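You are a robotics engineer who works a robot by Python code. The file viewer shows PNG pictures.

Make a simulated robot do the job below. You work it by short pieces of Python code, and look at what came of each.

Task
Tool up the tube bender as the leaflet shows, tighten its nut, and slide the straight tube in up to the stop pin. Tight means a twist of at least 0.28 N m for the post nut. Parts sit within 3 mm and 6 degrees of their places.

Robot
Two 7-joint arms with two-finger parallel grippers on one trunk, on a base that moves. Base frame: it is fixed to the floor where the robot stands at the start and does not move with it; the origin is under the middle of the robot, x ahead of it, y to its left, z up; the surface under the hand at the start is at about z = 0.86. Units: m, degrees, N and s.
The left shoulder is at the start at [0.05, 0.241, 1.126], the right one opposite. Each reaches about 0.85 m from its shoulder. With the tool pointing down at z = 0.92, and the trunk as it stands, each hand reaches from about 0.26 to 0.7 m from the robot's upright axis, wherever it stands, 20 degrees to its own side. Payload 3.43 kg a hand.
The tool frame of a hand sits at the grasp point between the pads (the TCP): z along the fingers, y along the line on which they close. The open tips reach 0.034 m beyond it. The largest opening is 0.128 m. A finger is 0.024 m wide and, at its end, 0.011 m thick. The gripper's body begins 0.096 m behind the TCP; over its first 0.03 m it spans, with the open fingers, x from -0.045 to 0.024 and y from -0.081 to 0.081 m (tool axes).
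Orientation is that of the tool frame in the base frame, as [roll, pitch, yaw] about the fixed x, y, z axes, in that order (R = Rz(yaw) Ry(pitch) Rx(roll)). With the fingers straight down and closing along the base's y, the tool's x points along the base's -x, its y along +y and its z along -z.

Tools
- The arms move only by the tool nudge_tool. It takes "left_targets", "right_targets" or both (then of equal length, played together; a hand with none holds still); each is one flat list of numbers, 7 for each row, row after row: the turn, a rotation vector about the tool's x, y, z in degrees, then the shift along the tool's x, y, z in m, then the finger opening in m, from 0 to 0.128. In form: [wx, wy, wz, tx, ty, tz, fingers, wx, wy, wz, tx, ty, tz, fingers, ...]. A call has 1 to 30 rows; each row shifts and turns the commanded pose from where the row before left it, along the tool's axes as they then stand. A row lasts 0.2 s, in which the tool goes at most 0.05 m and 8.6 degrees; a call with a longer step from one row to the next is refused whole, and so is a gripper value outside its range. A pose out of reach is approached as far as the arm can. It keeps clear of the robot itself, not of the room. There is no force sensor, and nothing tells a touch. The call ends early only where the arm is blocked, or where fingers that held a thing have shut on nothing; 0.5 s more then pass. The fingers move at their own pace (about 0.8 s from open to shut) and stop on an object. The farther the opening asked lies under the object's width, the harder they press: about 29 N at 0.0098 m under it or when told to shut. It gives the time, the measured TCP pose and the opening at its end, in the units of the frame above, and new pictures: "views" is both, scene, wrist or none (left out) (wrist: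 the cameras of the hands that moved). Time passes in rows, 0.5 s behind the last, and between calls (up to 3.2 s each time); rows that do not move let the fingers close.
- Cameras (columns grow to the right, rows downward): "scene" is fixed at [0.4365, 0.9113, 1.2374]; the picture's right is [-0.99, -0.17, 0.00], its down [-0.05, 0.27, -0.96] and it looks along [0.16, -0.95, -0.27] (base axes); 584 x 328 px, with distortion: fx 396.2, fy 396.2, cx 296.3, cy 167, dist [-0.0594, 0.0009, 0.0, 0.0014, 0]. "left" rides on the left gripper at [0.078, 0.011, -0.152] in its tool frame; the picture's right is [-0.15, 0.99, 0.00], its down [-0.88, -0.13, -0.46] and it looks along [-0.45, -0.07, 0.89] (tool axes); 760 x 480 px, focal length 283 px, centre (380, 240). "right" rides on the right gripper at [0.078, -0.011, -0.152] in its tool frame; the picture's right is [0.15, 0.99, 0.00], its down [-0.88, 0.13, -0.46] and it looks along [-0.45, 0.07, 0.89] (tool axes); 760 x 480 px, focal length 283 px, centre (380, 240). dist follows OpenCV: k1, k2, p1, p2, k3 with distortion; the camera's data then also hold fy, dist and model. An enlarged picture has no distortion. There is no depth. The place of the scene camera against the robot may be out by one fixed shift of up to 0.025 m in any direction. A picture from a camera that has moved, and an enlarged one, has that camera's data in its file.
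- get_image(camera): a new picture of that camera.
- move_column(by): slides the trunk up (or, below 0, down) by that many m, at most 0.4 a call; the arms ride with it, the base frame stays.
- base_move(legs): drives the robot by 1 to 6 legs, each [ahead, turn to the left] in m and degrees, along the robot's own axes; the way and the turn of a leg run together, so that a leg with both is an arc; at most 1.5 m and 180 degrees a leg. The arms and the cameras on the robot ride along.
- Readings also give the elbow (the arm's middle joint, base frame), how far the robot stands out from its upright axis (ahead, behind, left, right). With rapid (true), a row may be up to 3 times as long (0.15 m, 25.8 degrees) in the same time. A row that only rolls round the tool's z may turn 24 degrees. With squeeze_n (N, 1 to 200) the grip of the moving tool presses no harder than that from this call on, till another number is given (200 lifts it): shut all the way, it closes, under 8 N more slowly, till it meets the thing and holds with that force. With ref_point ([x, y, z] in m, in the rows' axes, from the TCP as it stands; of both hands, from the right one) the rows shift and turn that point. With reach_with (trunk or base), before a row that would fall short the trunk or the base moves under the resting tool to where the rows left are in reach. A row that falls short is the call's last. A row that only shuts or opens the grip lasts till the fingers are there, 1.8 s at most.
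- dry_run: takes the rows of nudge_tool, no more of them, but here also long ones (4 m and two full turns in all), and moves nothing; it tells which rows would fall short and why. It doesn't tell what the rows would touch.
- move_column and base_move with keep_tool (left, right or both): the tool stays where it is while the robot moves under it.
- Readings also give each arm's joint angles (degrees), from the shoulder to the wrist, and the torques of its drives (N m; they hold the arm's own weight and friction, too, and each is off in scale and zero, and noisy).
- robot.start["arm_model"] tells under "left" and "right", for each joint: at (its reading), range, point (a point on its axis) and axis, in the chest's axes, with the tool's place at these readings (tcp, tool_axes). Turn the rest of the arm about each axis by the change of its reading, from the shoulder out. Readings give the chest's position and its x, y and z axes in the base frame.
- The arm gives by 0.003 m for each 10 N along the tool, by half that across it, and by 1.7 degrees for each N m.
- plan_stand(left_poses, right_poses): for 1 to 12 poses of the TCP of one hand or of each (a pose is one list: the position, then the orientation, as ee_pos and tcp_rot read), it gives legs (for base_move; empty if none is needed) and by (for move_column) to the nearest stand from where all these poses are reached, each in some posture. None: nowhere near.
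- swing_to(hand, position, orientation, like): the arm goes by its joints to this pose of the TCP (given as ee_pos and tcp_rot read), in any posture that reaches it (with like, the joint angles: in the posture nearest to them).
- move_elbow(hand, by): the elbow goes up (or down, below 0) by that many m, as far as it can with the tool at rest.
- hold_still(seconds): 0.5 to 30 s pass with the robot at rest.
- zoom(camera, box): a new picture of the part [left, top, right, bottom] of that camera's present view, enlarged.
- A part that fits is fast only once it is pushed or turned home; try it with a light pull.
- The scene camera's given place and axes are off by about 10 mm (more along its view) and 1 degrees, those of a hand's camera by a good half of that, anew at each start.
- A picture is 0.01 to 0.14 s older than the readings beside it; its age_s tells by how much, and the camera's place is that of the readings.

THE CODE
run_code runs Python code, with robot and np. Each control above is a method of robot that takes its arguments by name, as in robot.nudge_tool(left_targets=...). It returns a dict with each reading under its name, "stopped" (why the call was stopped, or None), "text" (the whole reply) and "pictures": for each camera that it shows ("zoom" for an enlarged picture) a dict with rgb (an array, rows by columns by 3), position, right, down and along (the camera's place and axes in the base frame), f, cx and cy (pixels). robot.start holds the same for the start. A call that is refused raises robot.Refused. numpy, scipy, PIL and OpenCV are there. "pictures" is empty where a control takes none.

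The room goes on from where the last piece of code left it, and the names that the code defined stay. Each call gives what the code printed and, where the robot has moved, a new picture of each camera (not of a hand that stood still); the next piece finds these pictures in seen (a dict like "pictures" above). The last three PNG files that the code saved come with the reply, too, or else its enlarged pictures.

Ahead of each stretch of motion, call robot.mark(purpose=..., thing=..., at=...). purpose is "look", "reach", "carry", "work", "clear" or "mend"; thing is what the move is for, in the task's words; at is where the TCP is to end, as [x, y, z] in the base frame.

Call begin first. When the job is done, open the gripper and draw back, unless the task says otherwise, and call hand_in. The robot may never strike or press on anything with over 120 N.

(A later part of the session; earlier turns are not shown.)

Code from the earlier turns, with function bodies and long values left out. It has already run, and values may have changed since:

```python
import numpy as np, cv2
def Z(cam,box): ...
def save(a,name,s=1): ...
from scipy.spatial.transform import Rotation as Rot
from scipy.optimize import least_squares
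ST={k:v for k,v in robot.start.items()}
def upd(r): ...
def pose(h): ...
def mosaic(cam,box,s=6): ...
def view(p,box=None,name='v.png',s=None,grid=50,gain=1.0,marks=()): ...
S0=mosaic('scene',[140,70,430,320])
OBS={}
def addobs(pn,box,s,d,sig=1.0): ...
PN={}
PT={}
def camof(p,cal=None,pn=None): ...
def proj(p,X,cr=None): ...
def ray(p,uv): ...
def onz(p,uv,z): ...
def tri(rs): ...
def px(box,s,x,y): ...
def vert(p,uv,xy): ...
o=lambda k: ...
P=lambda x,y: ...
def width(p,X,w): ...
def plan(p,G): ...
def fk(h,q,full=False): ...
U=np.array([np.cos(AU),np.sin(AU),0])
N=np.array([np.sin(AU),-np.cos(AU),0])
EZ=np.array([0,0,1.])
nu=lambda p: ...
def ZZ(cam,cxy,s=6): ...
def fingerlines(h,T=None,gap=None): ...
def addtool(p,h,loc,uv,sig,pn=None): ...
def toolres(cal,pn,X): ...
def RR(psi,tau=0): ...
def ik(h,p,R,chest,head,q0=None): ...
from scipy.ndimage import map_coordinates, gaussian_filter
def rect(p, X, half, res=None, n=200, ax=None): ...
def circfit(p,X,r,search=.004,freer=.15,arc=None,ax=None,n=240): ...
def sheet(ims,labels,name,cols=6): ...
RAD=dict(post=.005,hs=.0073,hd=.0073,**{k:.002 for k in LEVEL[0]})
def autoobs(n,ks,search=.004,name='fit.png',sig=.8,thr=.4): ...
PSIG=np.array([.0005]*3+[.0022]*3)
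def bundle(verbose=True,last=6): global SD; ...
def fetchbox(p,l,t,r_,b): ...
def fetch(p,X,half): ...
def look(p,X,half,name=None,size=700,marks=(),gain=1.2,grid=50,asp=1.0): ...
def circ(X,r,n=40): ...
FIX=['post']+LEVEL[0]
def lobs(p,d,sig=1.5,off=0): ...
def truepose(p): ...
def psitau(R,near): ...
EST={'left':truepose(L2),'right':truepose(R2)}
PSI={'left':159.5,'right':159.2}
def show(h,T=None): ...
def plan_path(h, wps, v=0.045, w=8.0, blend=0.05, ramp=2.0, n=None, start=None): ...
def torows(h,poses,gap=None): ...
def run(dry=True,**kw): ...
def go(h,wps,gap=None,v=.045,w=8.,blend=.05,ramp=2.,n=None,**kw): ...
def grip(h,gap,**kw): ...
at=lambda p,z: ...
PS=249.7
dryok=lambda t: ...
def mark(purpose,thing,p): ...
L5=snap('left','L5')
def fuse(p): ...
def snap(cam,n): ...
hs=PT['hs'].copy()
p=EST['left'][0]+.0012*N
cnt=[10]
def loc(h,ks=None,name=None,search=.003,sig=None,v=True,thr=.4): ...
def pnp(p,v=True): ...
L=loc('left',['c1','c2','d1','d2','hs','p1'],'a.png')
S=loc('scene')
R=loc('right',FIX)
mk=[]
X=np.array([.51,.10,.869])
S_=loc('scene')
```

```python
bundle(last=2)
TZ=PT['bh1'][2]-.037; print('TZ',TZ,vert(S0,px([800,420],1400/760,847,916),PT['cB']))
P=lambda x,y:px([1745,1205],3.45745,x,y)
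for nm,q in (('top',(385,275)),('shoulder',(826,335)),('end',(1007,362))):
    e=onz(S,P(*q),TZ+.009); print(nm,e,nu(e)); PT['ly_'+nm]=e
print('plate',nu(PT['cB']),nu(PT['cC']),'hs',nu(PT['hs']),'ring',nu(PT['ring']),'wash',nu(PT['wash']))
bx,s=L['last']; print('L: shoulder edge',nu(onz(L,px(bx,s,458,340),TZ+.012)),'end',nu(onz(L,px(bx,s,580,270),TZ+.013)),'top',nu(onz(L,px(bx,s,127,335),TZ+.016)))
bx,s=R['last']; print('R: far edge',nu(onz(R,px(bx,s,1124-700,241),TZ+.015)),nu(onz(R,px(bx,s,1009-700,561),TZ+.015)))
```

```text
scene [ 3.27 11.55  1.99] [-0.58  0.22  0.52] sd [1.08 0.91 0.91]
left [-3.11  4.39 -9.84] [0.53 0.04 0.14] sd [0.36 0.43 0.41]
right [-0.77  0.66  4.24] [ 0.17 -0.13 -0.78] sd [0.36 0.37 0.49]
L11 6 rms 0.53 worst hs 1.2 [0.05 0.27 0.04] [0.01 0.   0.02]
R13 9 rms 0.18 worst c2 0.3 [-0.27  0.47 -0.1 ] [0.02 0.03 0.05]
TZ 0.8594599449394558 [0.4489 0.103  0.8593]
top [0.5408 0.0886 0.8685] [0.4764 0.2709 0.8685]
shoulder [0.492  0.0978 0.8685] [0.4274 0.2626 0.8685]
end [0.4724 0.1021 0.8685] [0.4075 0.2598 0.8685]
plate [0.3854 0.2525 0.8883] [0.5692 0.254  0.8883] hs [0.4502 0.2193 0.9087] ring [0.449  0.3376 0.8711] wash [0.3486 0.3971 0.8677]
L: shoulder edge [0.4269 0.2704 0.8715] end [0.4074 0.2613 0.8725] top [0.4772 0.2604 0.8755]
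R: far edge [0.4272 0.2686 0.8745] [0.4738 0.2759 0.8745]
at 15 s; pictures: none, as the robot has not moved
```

```python
W=lambda n,u,z:n*N+u*U+z*EZ
hs=PT['hs'].copy()
ch=np.array(ST['chest position'])
q=np.array(ST['left_joint angles'])
for nm,p,psi,tau in [('ends',W(.4415,.270,TZ+.036),253.7,0),('down',W(.52,.31,TZ+.036),225,0),('side',W(.52,.31,TZ+.036),315,0),('mid',W(.48,.27,1.0),315,-45),('ins',W(.427,.23,.98),315,-90),('ins',W(.427,.23,.94),315,-90),('ins',W(.427,.23,.94),300,-90)]:
    q,e=ik('left',p,RR(psi,tau),ch,-20.5,q); print(nm,np.round(q),round(e,2),nu(ch+Rot.from_euler('z',-20.5,degrees=True).apply(fk('left',q,True)[2][3])))
mark('mend','stop pin',W(.4415,.270,TZ+.036))
go('left',[(W(.4415,.271,.99),253.7,0),(W(.4415,.271,.929),253.7,0)],gap=.084,v=.025,blend=.03)
L=loc('left',['c1','c2','d1','d2','hs','r2h1','bh2'],'a.png',sig=2); S=loc('scene')
X=W(.4415,.266,TZ+.012); T=truepose(L)
mk=fingerlines('left',(at(T[0],TZ+.036),T[1]))
save(np.hstack([look(L,X,.06,marks=mk),look(S,X+[0,0,.01],.06,marks=mk,gain=2)]),'b.png')
print(nu(T[0]))
```

```text
ends [  76.   70.  -94.  134. -106.   81.  -20.] 0.01 [0.3017 0.5308 1.1847]
down [  79.   68.  -94.  117. -100.   80.  -64.] 0.0 [0.3171 0.5243 1.1892]
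side [  77.   68.  -91.  117. -101.   80.   26.] 0.0 [0.3162 0.5243 1.1854]
mid [  23.  109.  -47.  144. -126.   22.   41.] 38.12 [0.1613 0.5437 1.3023]
ins [  -8.   86.  -75.  139. -101.  -66.  -48.] 0.01 [0.1831 0.554  1.1769]
ins [  -8.   80.  -75.  131. -103.  -65.  -46.] 0.0 [0.1784 0.5477 1.1431]
ins [  -0.   87.  -77.  126. -118.  -57.  -26.] 0.0 [0.1876 0.5541 1.1787]
left 7 rows; read [0.5085 0.1017 0.9281] psi 253.60 tau 0.40 roll -0.20 | off mm [ 0.4  0.9 -0.9] deg [ 0.33 -0.3  -0.1 ] gap 0.0835
   q [94.1, 71.0, -107.0, 136.6, -99.0, 80.4, -19.6] tq [6.91, -0.38, 4.16, 0.23, -0.2, 0.06, -0.09] chest z 1.2166 t 17.2
L15 [0.508  0.1013 0.9283] psi 253.67 tau 0.35 roll -0.18 | pn [-0.1 -0.6 -0.1] [ 0.    0.02 -0.  ] {'c2': 0.3, 'd2': 1.2, 'hs': 1.2, 'bh2': 0.6}
[0.4413 0.2714 0.9283]
at 17 s; pictures: scene, left, a.png, b.png
```

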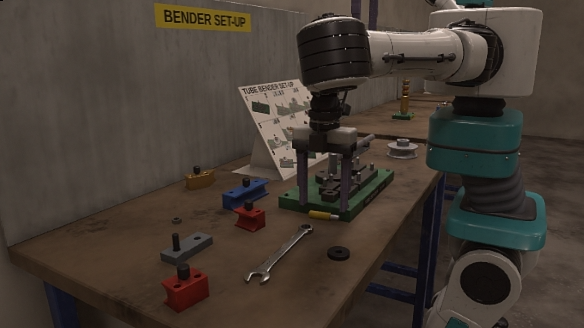

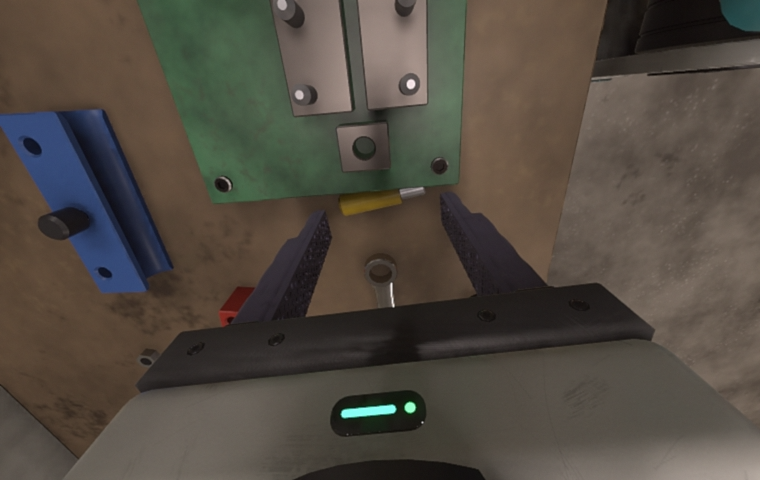

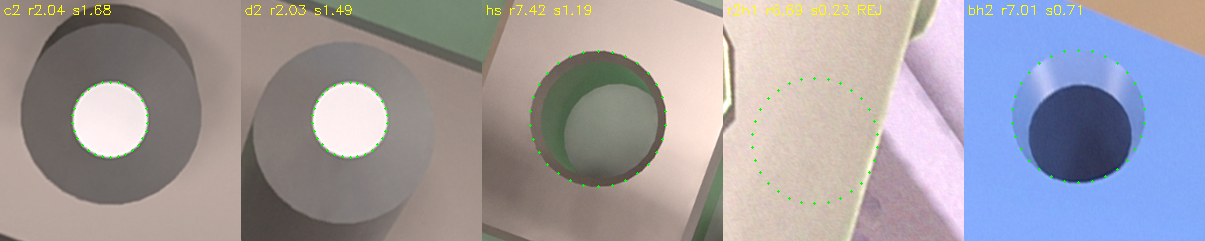

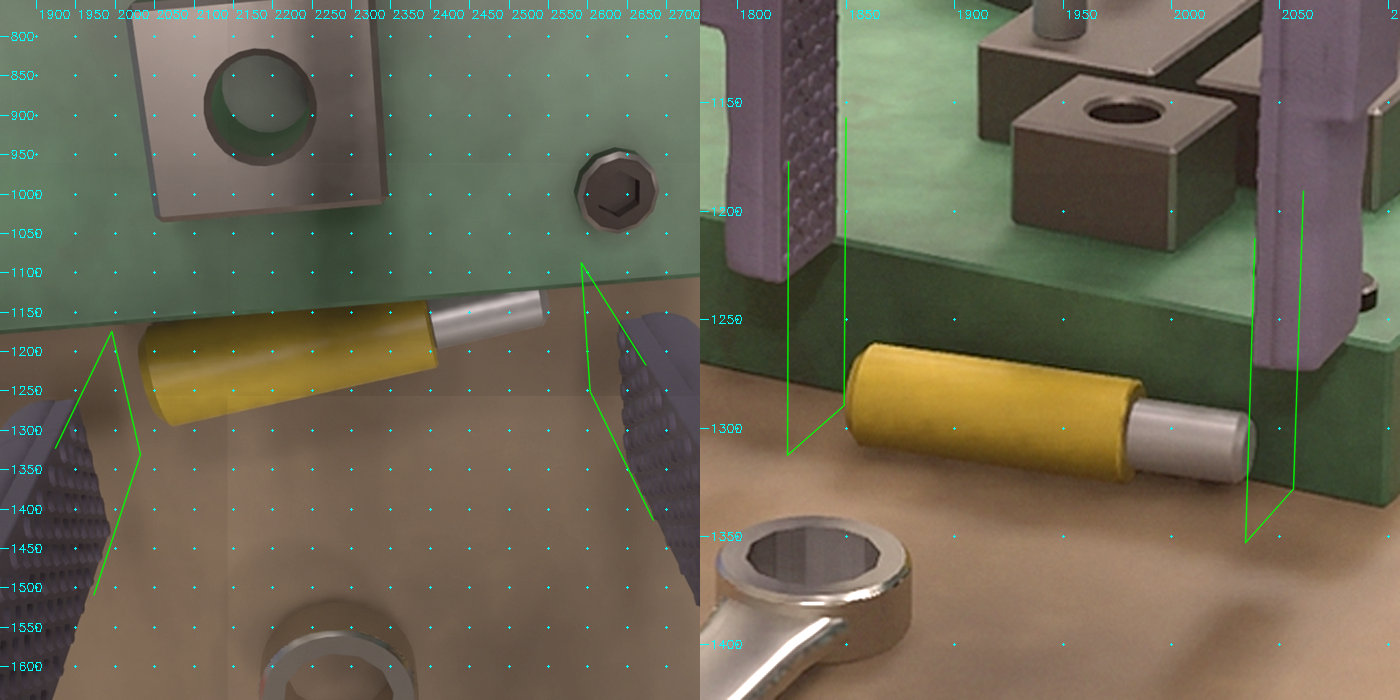

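```python
q=np.array(ST['left_joint angles'])
for nm,p,psi,tau in [('down',W(.50,.32,TZ+.036),170,0),('side',W(.50,.305,TZ+.036),260,0),('mid',W(.48,.28,1.0),260,-45),('ins',W(.446,.245,.98),260,-90),('ins',W(.446,.245,.94),260,-90)]:
    q,e=ik('left',p,RR(psi,tau),ch,-20.5,q); print(nm,np.round(q),round(e,2),nu(ch+Rot.from_euler('z',-20.5,degrees=True).apply(fk('left',q,True)[2][3])))
EST['left']=truepose(L)
p=W(.4418,.2705,TZ+.037)
go('left',[(p,253.7,0)],v=.012)
grip('left',.055)
go('left',[(p+W(0,.006,.012),253.7,0)],v=.01)
L=loc('left',['c2','d2','hs','bh2'],None,sig=2); S=loc('scene')
T=truepose(L); X=T[0]-[0,0,.028]
mk=fingerlines('left',T)
save(np.hstack([look(L,X,.06,marks=mk),look(S,X+[0,0,.01],.06,marks=mk,gain=2)]),'b.png')
print(nu(T[0]))
```

```text
down [  78.   72.  -93.  121. -101.   79. -119.] 0.0 [0.2966 0.5334 1.1905]
side [  76.   69.  -91.  121. -102.   81.  -27.] 0.01 [0.3064 0.5288 1.185 ]
mid [ 43.  96. -56. 121. -49.  55. -72.] 0.0 [0.1799 0.5558 1.2368]
ins [ -27.   82.  -13.  106.   -1.   64. -131.] 0.0 [0.1771 0.5518 1.163 ]
ins [ -25.   64.   -8.  100.  -21.   69. -119.] 0.01 [0.1435 0.5238 1.0833]
left 5 rows; read [0.5105 0.0999 0.8962] psi 253.60 tau -0.30 roll 0.20 | off mm [ 2.3 -0.3 -0.3] deg [-0.23  0.28 -0.1 ] gap 0.0835
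   q [91.8, 69.6, -111.8, 134.4, -103.6, 75.1, -19.4] tq [7.12, -0.59, 4.41, 0.89, -0.19, 0.11, -0.05] chest z 1.2168 t 18.4
left 1 rows; read [0.5107 0.0998 0.8962] psi 253.60 tau -0.30 roll 0.20 | off mm [ 2.5 -0.4 -0.3] deg [-0.23  0.28 -0.1 ] gap 0.0698
   q [91.8, 69.6, -111.7, 134.3, -103.6, 75.2, -19.4] tq [7.49, -1.35, 4.3, 0.78, -0.02, 0.14, -0.1] chest z 1.2168 t 19.2
left 4 rows; read [0.5116 0.1061 0.9091] psi 253.70 tau -0.30 roll 0.20 | off mm [1.3 0.2 0.6] deg [-0.23  0.28 -0.  ] gap 0.0698
   q [93.3, 71.6, -110.5, 135.1, -101.5, 76.9, -21.2] tq [7.76, -0.73, 4.65, 0.65, -0.1, 0.13, -0.1] chest z 1.2168 t 20.3
L17 [0.5104 0.1057 0.9094] psi 253.71 tau -0.32 roll 0.26 | pn [-0.1 -0.3  0.2] [ 0.   -0.    0.02] {'c2': 0.4, 'd2': 1.0, 'hs': 1.3, 'bh2': 0.4}
[0.442  0.2764 0.9094]
at 20 s; pictures: scene, left, b.png
```

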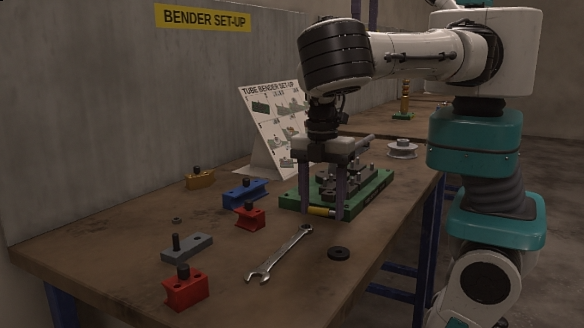

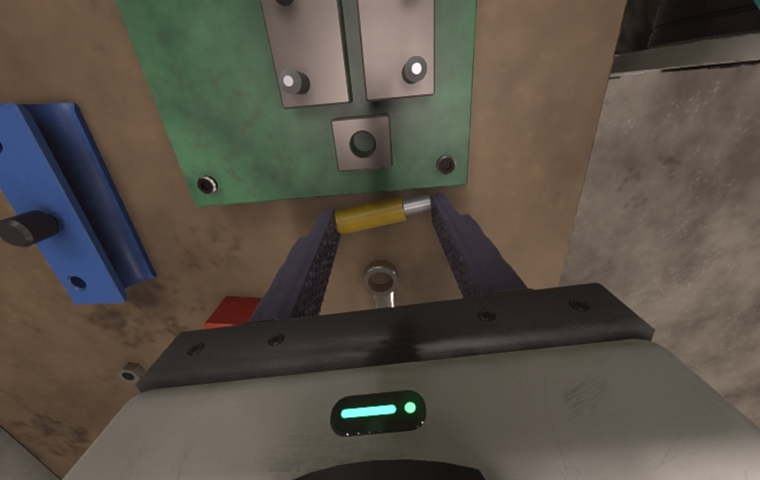

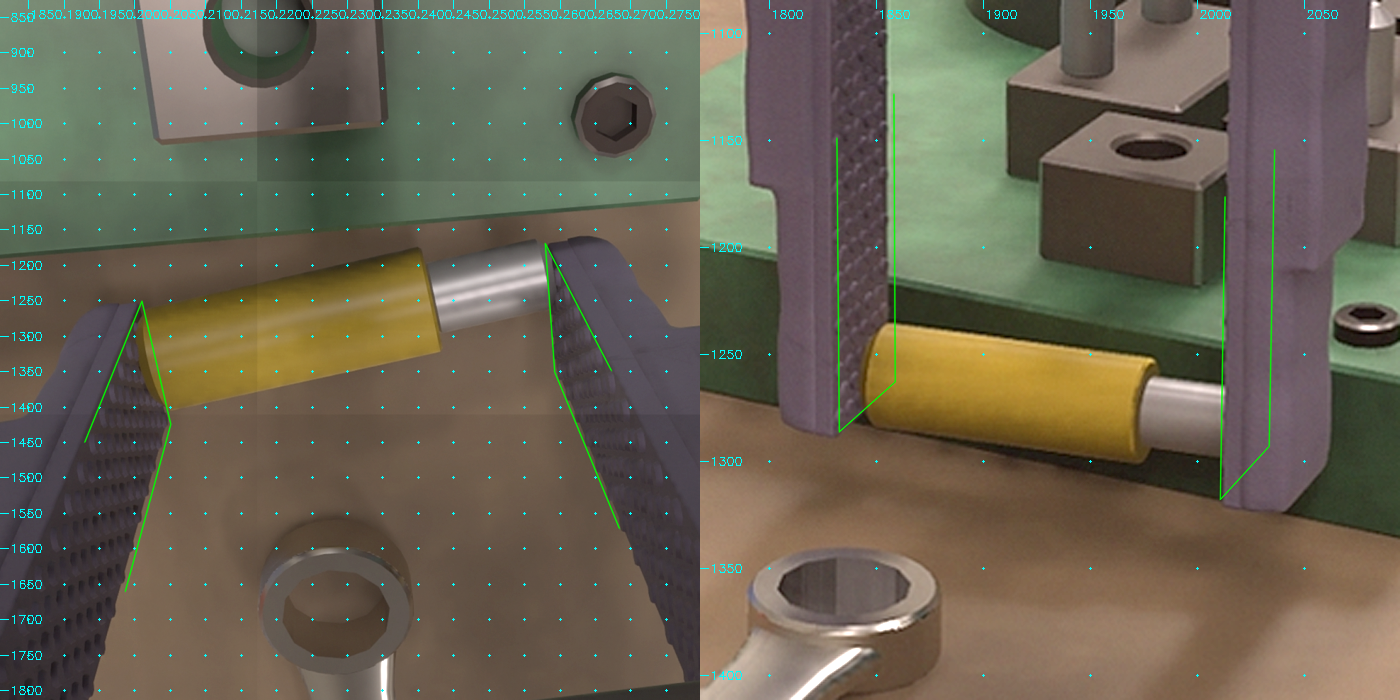

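```python
EST['left']=truepose(L)
pd=W(.502,.32,TZ+.0365)
go('left',[(W(.452,.29,.926),245,0),(at(pd,.922),173,0),(pd,173,0)],v=.012,blend=.015)
grip('left',.08)
go('left',[(at(pd,.921),173,0),(at(pd,.923)+W(.004,-.012,0),266,0)],v=.012,blend=.002,gap=None)
L=loc('left',['c2','d2','hs','bh2','bh1','r2k'],None,sig=2); S=loc('scene')
T=truepose(L); X=at(pd,TZ+.009)
mk=fingerlines('left',T)
save(np.hstack([look(L,X,.06,marks=mk),look(S,X+[0,0,.01],.06,marks=mk,gain=2)]),'b.png')
print(nu(T[0]))
```

```text
left 15 rows; read [0.5824 0.1253 0.8966] psi 172.80 tau 0.20 roll 0.10 | off mm [ 0.5 -0.5  0.6] deg [ 0.07 -0.21 -0.2 ] gap 0.0698
   q [93.1, 70.8, -110.5, 120.8, -98.6, 74.3, -115.6] tq [7.35, -1.38, 4.57, -0.15, -0.08, 0.08, -0.13] chest z 1.2166 t 23.7
left 1 rows; read [0.5818 0.1249 0.8954] psi 172.80 tau 0.20 roll 0.10 | off mm [-0.1 -0.9 -0.6] deg [ 0.07 -0.21 -0.2 ] gap 0.0797
   q [93.0, 70.7, -110.5, 120.8, -98.7, 74.3, -115.5] tq [8.42, -0.4, 5.31, 0.45, -0.14, 0.11, -0.07] chest z 1.2165 t 24.4
left 16 rows; read [0.5801 0.1115 0.921 ] psi 266.30 tau 0.10 roll -0.20 | off mm [-1.4 -1.6 -2. ] deg [ 0.09 -0.21  0.3 ] gap 0.0797
   q [96.1, 69.2, -108.6, 121.7, -95.3, 78.0, -20.4] tq [8.35, -0.83, 5.13, 0.03, -0.2, 0.07, -0.11] chest z 1.216 t 28.2
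L19 [0.5815 0.1124 0.9222] psi 266.36 tau 0.18 roll -0.12 | pn [1.  0.3 0.3] [ 0.   -0.01  0.04] {'c2': 0.1, 'd2': 0.9, 'hs': 1.2, 'bh2': 0.9}
[0.5063 0.3073 0.9222]
at 28 s; pictures: scene, left, b.png
```

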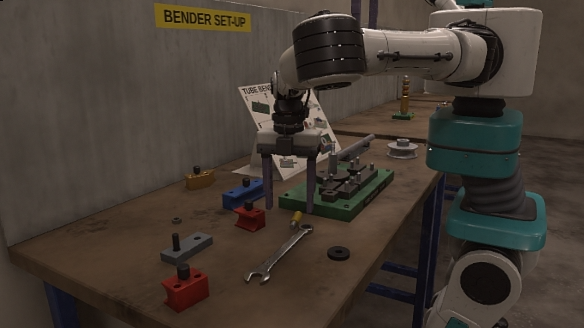

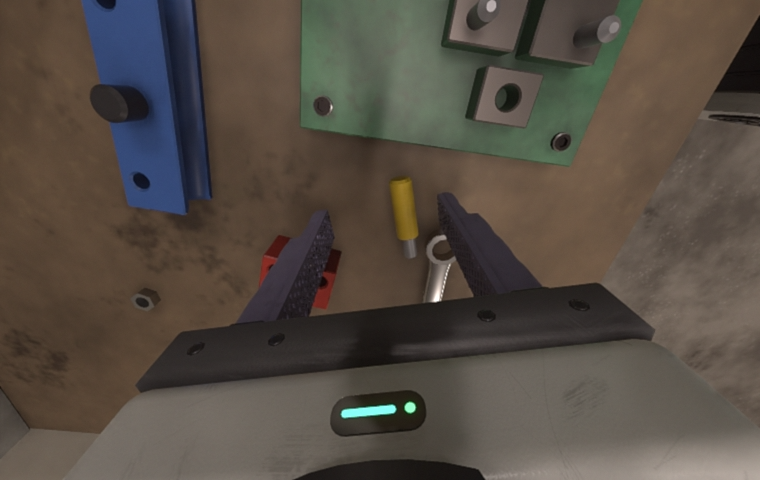

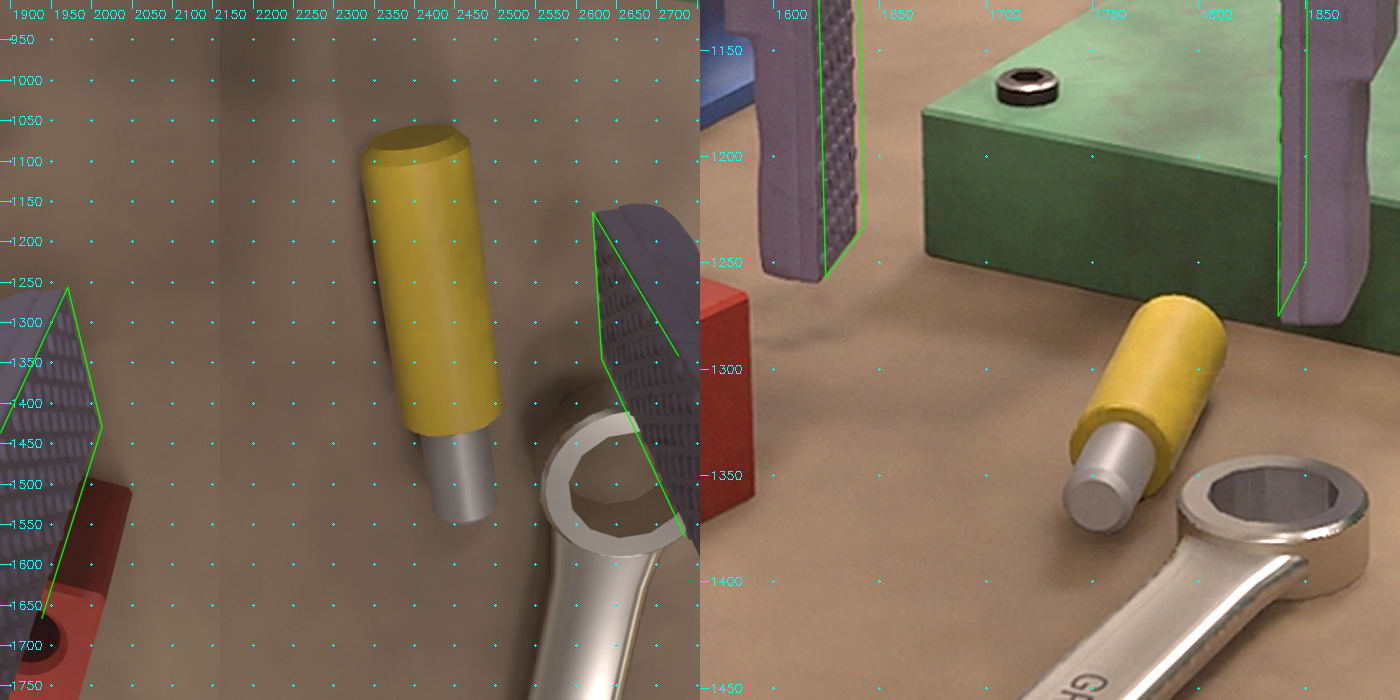

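```python
def sil(A,B,r,c,sides=(1,-1),n=14):
    A,B=np.array(A),np.array(B); a=(B-A)/np.linalg.norm(B-A); v=c-A; v=v-(v@a)*a; d=np.linalg.norm(v); v/=d; w=np.cross(a,v); k=r/d
    return [np.linspace(A,B,n)+r*(k*v+s*np.sqrt(1-k*k)*w) for s in sides]
def arc3(C,a,r,c,lo=-180,hi=180,n=16):
    # angle 0 = toward the camera
    a=np.array(a)/np.linalg.norm(a); v=c-C; v=v-(v@a)*a; v/=np.linalg.norm(v); w=np.cross(a,v); t=np.radians(np.linspace(lo,hi,n))
    return C+r*(np.cos(t)[:,None]*v+np.sin(t)[:,None]*w)
def edgefit(pics,model,x0,sig,ranges=(10,6,3,2.5),v=True):
    x0=np.array(x0,float); x=x0.copy(); sig=np.array(sig,float); G={}
    crs={p['name']:camof(p) for p in pics}
    for p in pics:
        uv=np.vstack([proj(p,l) for l in model(x,p,crs[p['name']][0])]); l,t=np.maximum(uv.min(0)-45,0).astype(int); r_,b=(uv.max(0)+45).astype(int)
        if 'have' in p: fetchbox(p,l+20,t+20,r_-20,b-20)
        G[p['name']]=(gaussian_filter(np.sqrt(p['rgb'][t:b,l:r_].astype(float)),(.8,.8,0)),np.array([l,t]))
    for rg in ranges:
        M={}
        for p in pics:
            im,o=G[p['name']]; UV=[];NN=[]
            for l in model(x,p,crs[p['name']][0]):
                uv=proj(p,l); tg=np.gradient(uv,axis=0); tg/=np.linalg.norm(tg,axis=1,keepdims=True)+1e-9; UV.append(uv); NN.append(tg[:,::-1]*[1,-1])
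            uv=np.vstack(UV); nn=np.vstack(NN); k=np.arange(-rg-.5,rg+.51,.25); tg=nn[:,::-1]*[1,-1]
            prof=0
            for sh in(-1.5,0,1.5):
                q=uv[:,None]+k[None,:,None]*nn[:,None]+sh*tg[:,None]-o
                prof=prof+np.stack([map_coordinates(im[...,c],[q[...,1],q[...,0]],order=1,mode='nearest') for c in range(3)],-1)/3
            g=np.linalg.norm(prof[:,4:]-prof[:,:-4],axis=-1); kk=k[2:-2]; j=(g*np.exp(-.5*(kk/(1.2*rg))**2)).argmax(1); gm=g[np.arange(len(j)),j]
            M[p['name']]=(uv+kk[j][:,None]*nn,nn,np.clip(gm/.25,0,1)*(j>0)*(j<len(kk)-1))
        def res(x):
            r=[(x-x0)/sig]
            for p in pics:
                m,nn,w=M[p['name']]; cr=crs[p['name']]; r.append(((proj(p,np.vstack(model(x,p,cr[0])),cr)-m)*nn).sum(1)*w)
            return np.concatenate(r)
        s=least_squares(res,x,x_scale=sig,loss='cauchy',f_scale=max(rg/3,.8)); x=s.x
    if v: print('edgefit',np.round(x,4),'sd',np.round(np.sqrt(np.diag(np.linalg.inv(s.jac.T@s.jac))),5),'med res %.2f'%np.median(abs(s.fun[len(x):])))
    return x
def dirv(az,el=0): az,el=np.radians([az,el]); return np.array([np.cos(az)*np.cos(el),np.sin(az)*np.cos(el),np.sin(el)])
def lying(x,p,c):
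    A=np.array([x[0],x[1],x[3]]); a=-dirv(x[2])
    m=sil(A+.003*a,A+.048*a,.009,c)+sil(A+.056*a,A+.067*a,.006,c,n=6)
    m.append(arc3(A,a,.007,c,110,250) if p['cam']=='left' else arc3(A+.0685*a,a,.006,c,100,260))
    return m
bx,s=L['last']; e=onz(L,px(bx,s,412,138),TZ+.009); e2=onz(L,px(bx,s,463,505),TZ+.009); az=np.degrees(np.arctan2(*(e-e2)[1::-1]))%360; print(e,az)
x=edgefit([L,S],lying,[e[0],e[1],az,TZ+.009],[.003,.003,3,.0005])
L_=loc('left',['c2','d2','hs','bh2'],None,sig=2); S_=loc('scene')
x2=edgefit([L_,S_],lying,x,[.003,.003,3,.0005])
X=np.array([x2[0],x2[1],x2[3]])-.035*dirv(x2[2]); print(nu(X))
save(np.hstack([look(p,X,.05,marks=lying(x2,p,camof(p)[0]),gain=1.6) for p in(L_,S_)]),'b.png')
```

```text
[0.5649 0.0918 0.8685] 267.4094685031192
edgefit [  0.5649   0.0917 267.6209   0.8683] sd [0.0001 0.     0.0678 0.0001] med res 0.24
L21 [0.5815 0.1124 0.9222] psi 266.36 tau 0.18 roll -0.12 | pn [1.  0.3 0.3] [ 0.   -0.01  0.04] {'c2': 0.1, 'd2': 0.9, 'hs': 1.2, 'bh2': 0.9}
edgefit [  0.5649   0.0917 267.6398   0.8684] sd [0.0001 0.     0.0681 0.0001] med res 0.23
[0.4871 0.3154 0.8684]
at 28 s; pictures: b.png
```

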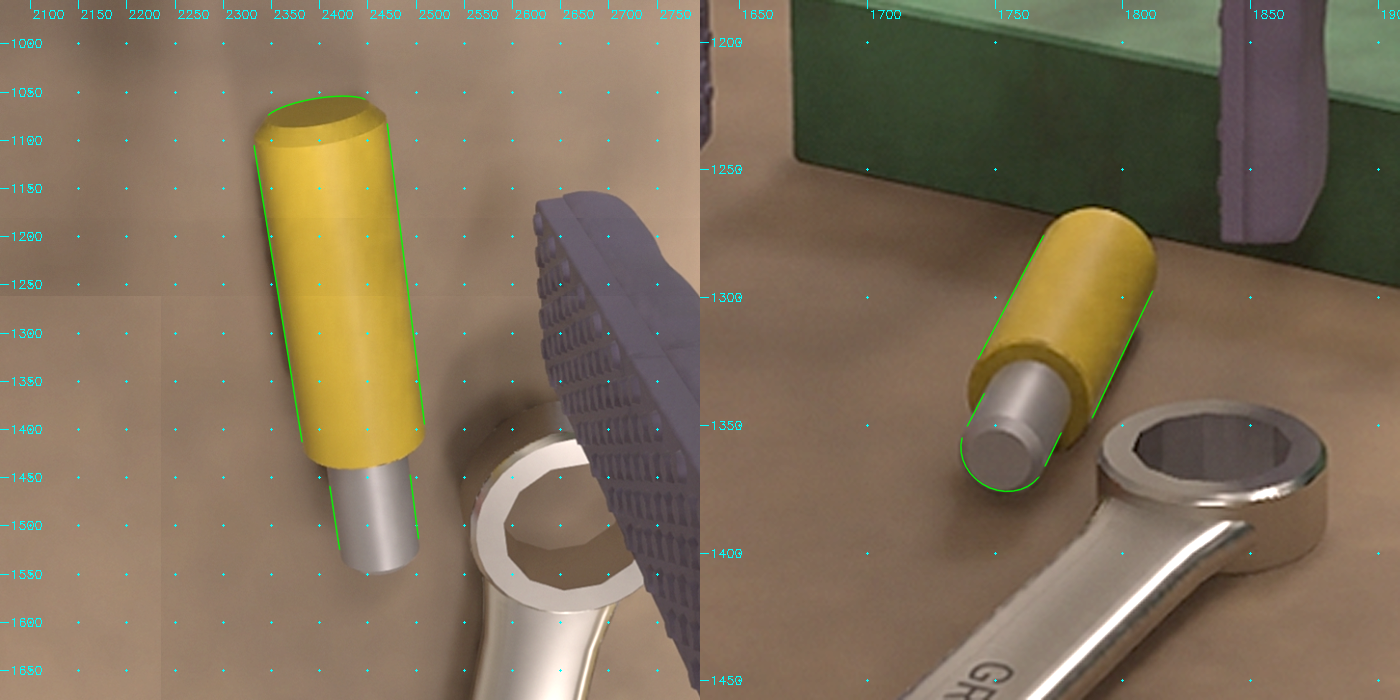

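```python
EST['left']=truepose(L_); PS=x2[2]
pg=np.array([x2[0],x2[1],TZ+.0357])-.021*dirv(PS)
mark('mend','stop pin',pg)
go('left',[(at(pg,.918),PS,0),(pg,PS,0)],v=.008,blend=.01,gap=.036)
L=loc('left',['c2','d2','hs','bh2'],None,sig=2); T=truepose(L); print('err',nu(T[0]-pg)*1e3)
xx=edgefit([L],lying,x2,[.003,.003,3,.0001])
print('pin in tool',T[1].T@(np.array([xx[0],xx[1],xx[3]])-T[0]))
```

```text
left 7 rows; read [0.5652 0.112  0.8965] psi 267.20 tau 0.30 roll -0.20 | off mm [-0.6 -0.6  1.3] deg [ 0.29 -0.21 -0.44] gap 0.0366
   q [92.5, 69.5, -110.2, 123.9, -99.7, 74.9, -16.7] tq [8.17, -0.96, 4.85, 0.41, -0.2, 0.08, -0.07] chest z 1.216 t 29.9
L23 [0.5654 0.1127 0.8964] psi 267.19 tau 0.20 roll -0.18 | pn [ 0.1  0.  -0.1] [0.01 0.02 0.05] {'c2': 0.9, 'hs': 1.1, 'bh2': 0.6}
err [-0.3999 -0.069   1.265 ]
edgefit [  0.5648   0.0917 267.5981   0.8684] sd [0.0001 0.0001 0.0782 0.0002] med res 0.23
pin in tool [ 0.0211 -0.0004  0.028 ]
at 30 s; pictures: scene, left, 314_zoom.png, 315_zoom.png, 316_zoom.png
```

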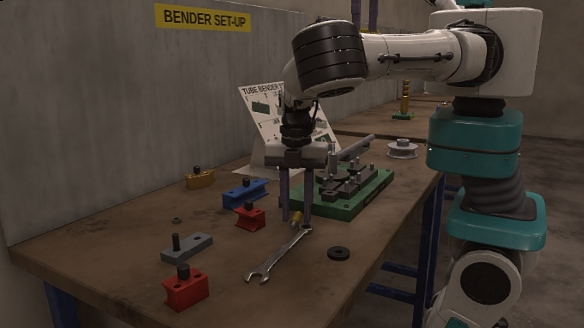

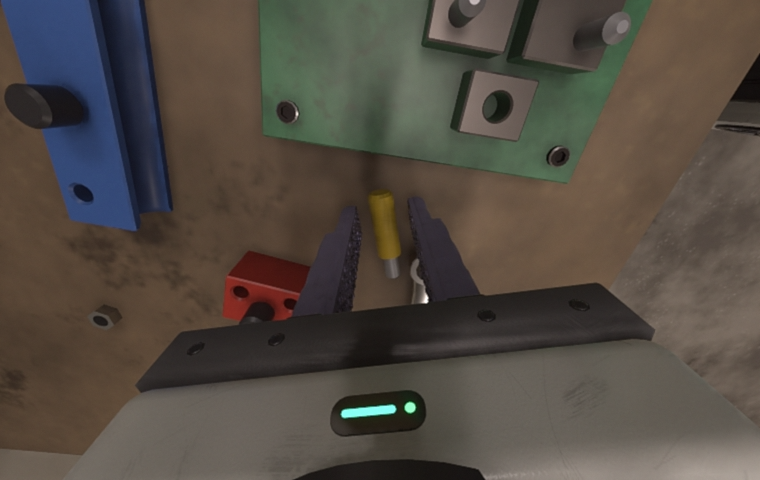

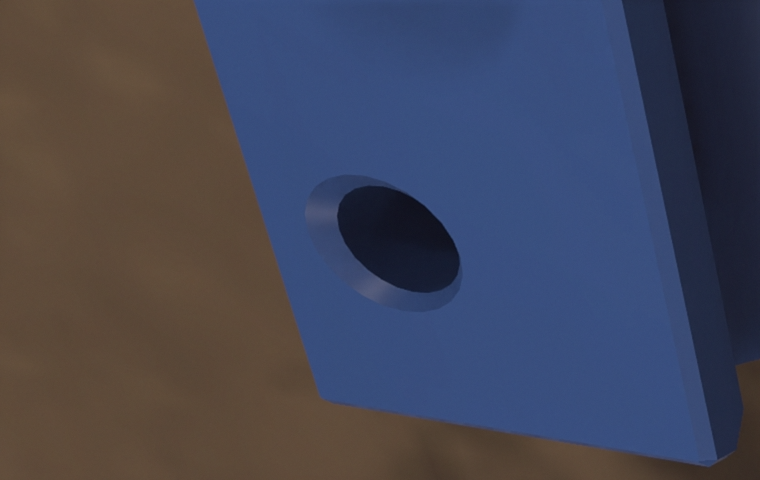

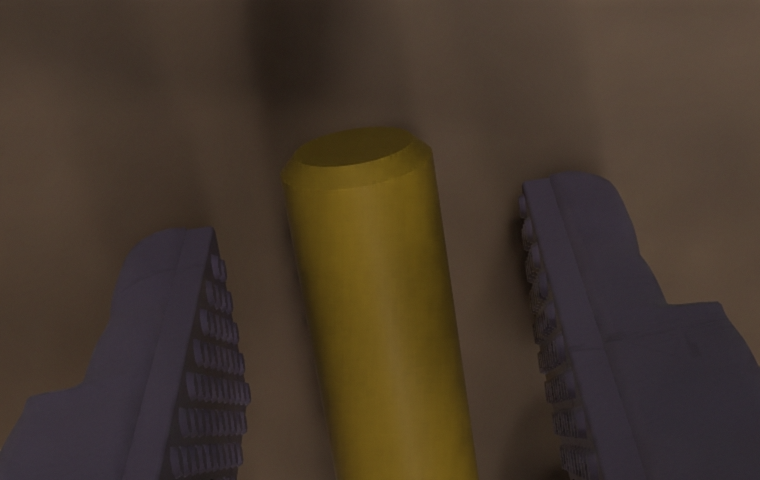

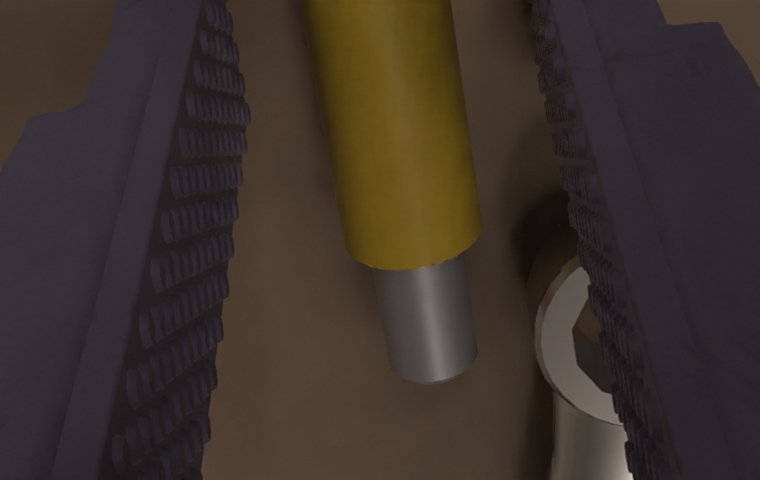

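```python
EST['left']=truepose(L)
run(dry=False,left=([(EST['left'][0]-[0,0,.0014],EST['left'][1],PS)]*2,0.0))
go('left',[(at(pg,.935),PS,0)],v=.015)
L=loc('left',['c2','d2','hs','bh2','c1','d1'],None,sig=2); S=loc('scene'); T=truepose(L)
def inhand(T,x): # top end in tool axes and direction top->shank
    return T[0]+T[1]@x[:3], T[1]@(np.array([-1,x[3],x[4]])/np.linalg.norm([1,x[3],x[4]]))
def held(x,p,c):
    A,a=inhand(T,x)
    if p['cam']=='left': return sil(A+.003*a,A+.009*a,.009,c,n=5)+sil(A+.056*a,A+.067*a,.006,c,n=6)+[arc3(A,a,.007,c,110,250),arc3(A+.0685*a,a,.006,c,-50,50)]
    return sil(A+.053*a,A+.067*a,.006,c,n=6)+[arc3(A+.0685*a,a,.006,c,100,260),arc3(A+.002*a,a,.009,c,-35,35,8)]
xh=edgefit([L,S],held,[.0211,0,.0266,0,0],[.002,.001,.002,.02,.03])
X=T[0]-[0,0,.027]
save(np.hstack([look(p,X,.05,marks=held(xh,p,camof(p)[0]),gain=1.6) for p in(L,S)]),'b.png')
PI=260.; Ri=RR(PI,-90); ph=hs+[0,0,.007]-Ri@np.array([-.049,0,.0266])
wps=[(W(.48,.29,.99),265,-35),(at(ph,.995),PI,-85),(ph,PI,-90)]
go('left',wps,v=.02,w=6,blend=.03,dry='only')
```

```text
left 2 rows; read [0.5646 0.1141 0.8937] psi 267.20 tau -0.30 roll -0.40 | off mm [-0.8  1.4 -1.3] deg [-0.51 -0.19  0.01] gap 0.0171
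   q [92.2, 70.1, -110.3, 124.1, -100.0, 74.2, -17.0] tq [8.16, -1.26, 5.01, 0.06, -0.23, 0.02, -0.07] chest z 1.216 t 30.4
left 5 rows; read [0.5657 0.1133 0.9344] psi 267.70 tau -0.50 roll 0.20 | off mm [-0.1  0.7 -0.6] deg [-0.49  0.22  0.06] gap 0.017
   q [96.2, 71.5, -106.4, 125.5, -94.2, 79.9, -17.7] tq [8.62, -1.71, 5.39, -0.3, -0.09, 0.14, -0.06] chest z 1.216 t 31.7
L24 [0.565  0.1134 0.9343] psi 267.72 tau -0.50 roll 0.23 | pn [-0.9  0.3  0. ] [0.01 0.03 0.01] {'c2': 0.4, 'd2': 1.0, 'hs': 1.2, 'bh2': 1.0}
edgefit [ 0.0221 -0.0002  0.0271  0.0002 -0.0172] sd [0.0001 0.0001 0.0002 0.0012 0.0037] med res 0.27
DRY every row is in reach
at 32 s; pictures: scene, left, b.png
```

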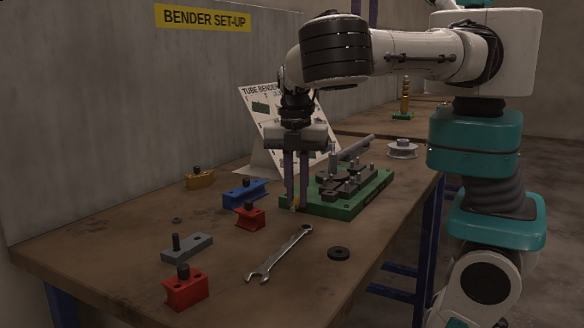

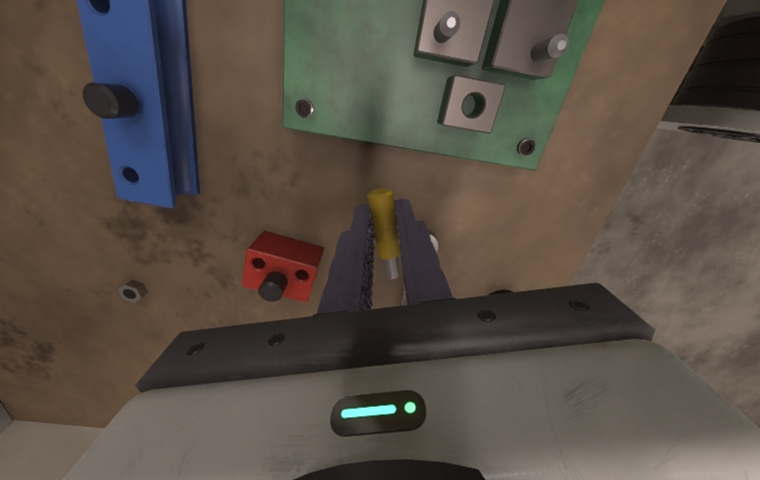

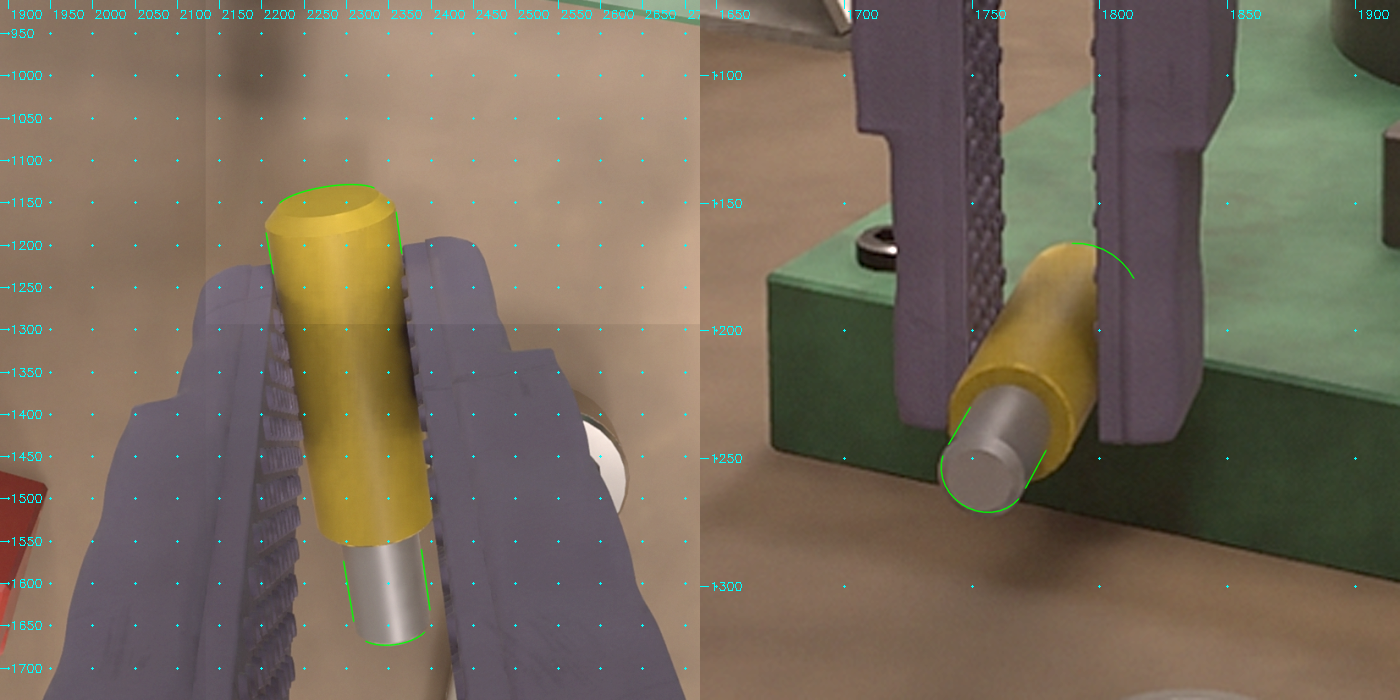

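```python
EST['left']=truepose(L)
mark('carry','stop pin',ph-[0,0,.027])
ph=hs+[0,0,.009]-Ri@np.array([-.048,0,.0266])
wps=[(W(.48,.29,.985),265,-35),(at(ph,.992),PI,-85),(ph,PI,-90)]
r=go('left',wps,v=.02,w=6,blend=.03); print(r['left_elbow'])
L=loc('left',['post','p2','w2','c1','d1','c2','d2'],'a.png',sig=2,search=.005); S=loc('scene'); R=loc('right',FIX); T=truepose(L)
X=hs+[0,0,.035]
def held(x,p,c):
    A,a=inhand(T,x)
    if p['cam']=='left': return sil(A+.003*a,A+.009*a,.009,c,n=5)+sil(A+.056*a,A+.067*a,.006,c,n=6)+[arc3(A,a,.007,c,110,250),arc3(A+.0685*a,a,.006,c,-50,50)]
    return sil(A+.060*a,A+.067*a,.006,c,n=6)+[arc3(A+.0685*a,a,.006,c,-50,50),arc3(A,a,.007,c,-170,170,20)]
save(np.hstack([look(p,X,.05,size=520,marks=held(xh,p,camof(p)[0])+[circ(hs,.0073)],gain=1.6) for p in(L,S,R)]),'b.png')
```

```text
left 18 rows; read [0.5034 0.0746 0.965 ] psi 260.40 tau -89.90 roll -0.03 | off mm [ 0.5 -0.9 -0.7] deg [ 0.09 -0.04  0.4 ] gap 0.017
   q [74.0, 85.4, -124.9, 104.6, 12.0, 65.0, -145.2] tq [5.03, 2.7, 4.14, 1.57, 0.5, 1.19, -0.05] chest z 1.2164 t 35.8
[0.4008, 0.443, 1.1947]
drop d1 32.01224189142206
drop d2 8.91166172451104
L26 [0.5038 0.0754 0.9642] psi 260.35 tau -89.76 roll -0.02 | pn [ 0.3  0.2 -0.8] [ 0.02 -0.01  0.  ] {'post': 1.1, 'p2': 0.5, 'w2': 0.2, 'c1': 1.3}
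R28 [ 0.4326 -0.3594  1.3165] psi 159.28 tau 0.10 roll 0.13 | pn [-0.3  0.6 -0.1] [0.02 0.04 0.07] {'post': 0.1, 'w2': 0.4, 'w1': 0.2, 'p2': 0.3, 'p1': 0.0, 'c1': 0.2, 'c2': 0.3, 'd1': 0.1, 'd2': 0.2}
at 36 s; pictures: scene, left, a.png, b.png
```

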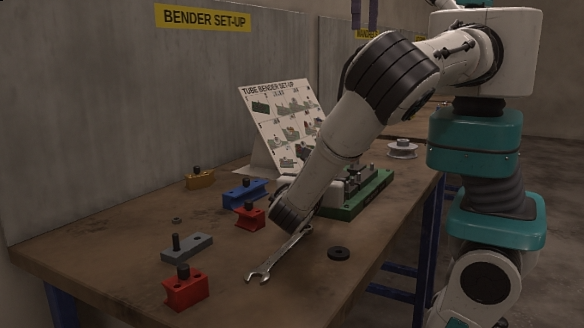

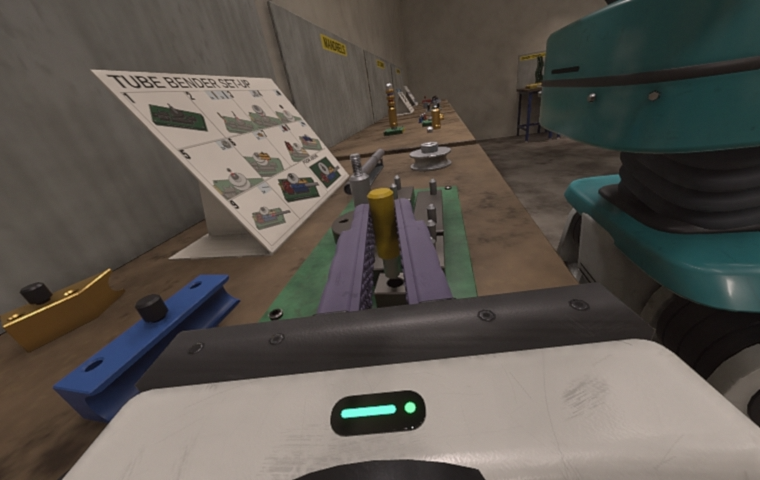

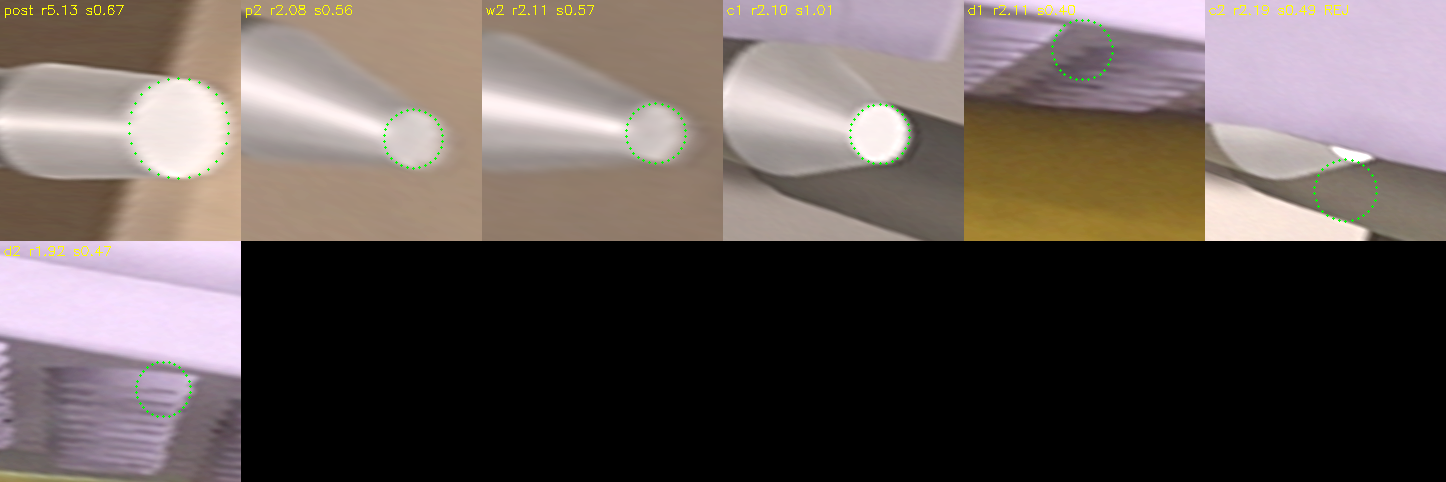

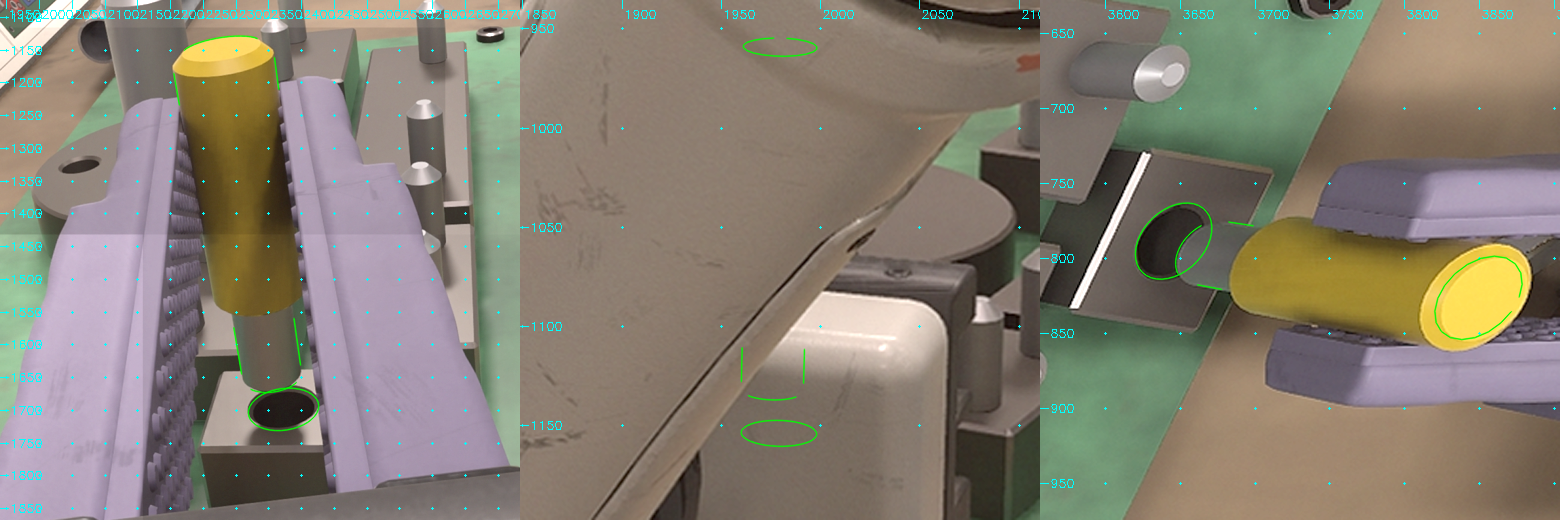

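```python
RAD['hs']=RAD['hd']=.0074
autoobs(L['name'],['hs','hd'],search=.002,name=None,sig=2); pnp(L); T=truepose(L)
xh=edgefit([L,R],held,xh,[.001,.001,.001,.02,.03],ranges=(4,3,2.5))
A,a=inhand(T,xh); tip=A+.07*a; print('tip-hole',nu(tip-hs)*1e3,'tilt deg',np.degrees(nu(a)[:2]))
def align(T,pt,a,target,want=np.array([0,0,-1.]),k=1.):
    Q=Rot.from_rotvec(k*np.cross(a,want)).as_matrix(); return target+Q@(T[0]-pt),Q@T[1]
def wp(h,T): return (T[0],*psitau(T[1],PSI[h]),T[1])
EST['left']=T
go('left',[wp('left',align(T,tip,a,hs+[0,0,.002]))],v=.004)
L=loc('left',['post','p2','w2','c1','hd'],None,sig=2,search=.004); R=loc('right',['post','w1','w2','p1','p2','c1','d1'],v=False); T=truepose(L)
xh=edgefit([L,R],held,xh,[.001,.001,.001,.02,.03],ranges=(4,3,2.5))
A,a=inhand(T,xh); tip=A+.07*a; print('tip-hole',nu(tip-hs)*1e3,'tilt deg',np.degrees(nu(a)[:2]))
X=hs+[0,0,.01]
save(np.hstack([look(p,X,.03,size=600,marks=held(xh,p,camof(p)[0])+[circ(hs,.0073)],gain=1.6) for p in(L,R)]),'b.png')
```

```text
L26 [0.5039 0.0758 0.9642] psi 260.36 tau -89.78 roll -0.01 | pn [ 0.3  0.6 -0.9] [0.01 0.   0.01] {'post': 0.9, 'p2': 0.2, 'w2': 0.5, 'c1': 0.3, 'hs': 2.4, 'hd': 0.4}
edgefit [ 0.0224 -0.0002  0.0262 -0.0004  0.0013] sd [0.     0.0001 0.0001 0.0013 0.0025] med res 0.32
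tip-hole [1.105  1.1508 7.7009] tilt deg [0.0088 0.1479]
left 4 rows; read [0.5023 0.0746 0.9581] psi 260.30 tau -89.71 roll -0.07 | off mm [-0.2 -0.6 -0.3] deg [ 0.2  -0.13 -0.06] gap 0.017
   q [73.1, 84.8, -125.2, 104.0, 12.5, 65.2, -146.5] tq [4.81, 2.08, 3.97, 1.39, 0.59, 1.33, -0.09] chest z 1.2164 t 36.8
L29 [0.502  0.0759 0.9579] psi 260.28 tau -89.63 roll -0.06 | pn [ 0.3  0.4 -0.7] [0.02 0.   0.03] {'post': 1.6, 'p2': 0.3, 'w2': 0.4, 'c1': 1.5, 'hd': 1.8}
edgefit [ 0.0226 -0.0001  0.0254  0.0006 -0.0007] sd [0.     0.0001 0.0001 0.0011 0.0024] med res 0.30
tip-hole [-1.0206  1.5917  1.6299] tilt deg [-0.0497  0.4057]
at 37 s; pictures: scene, left, b.png
```

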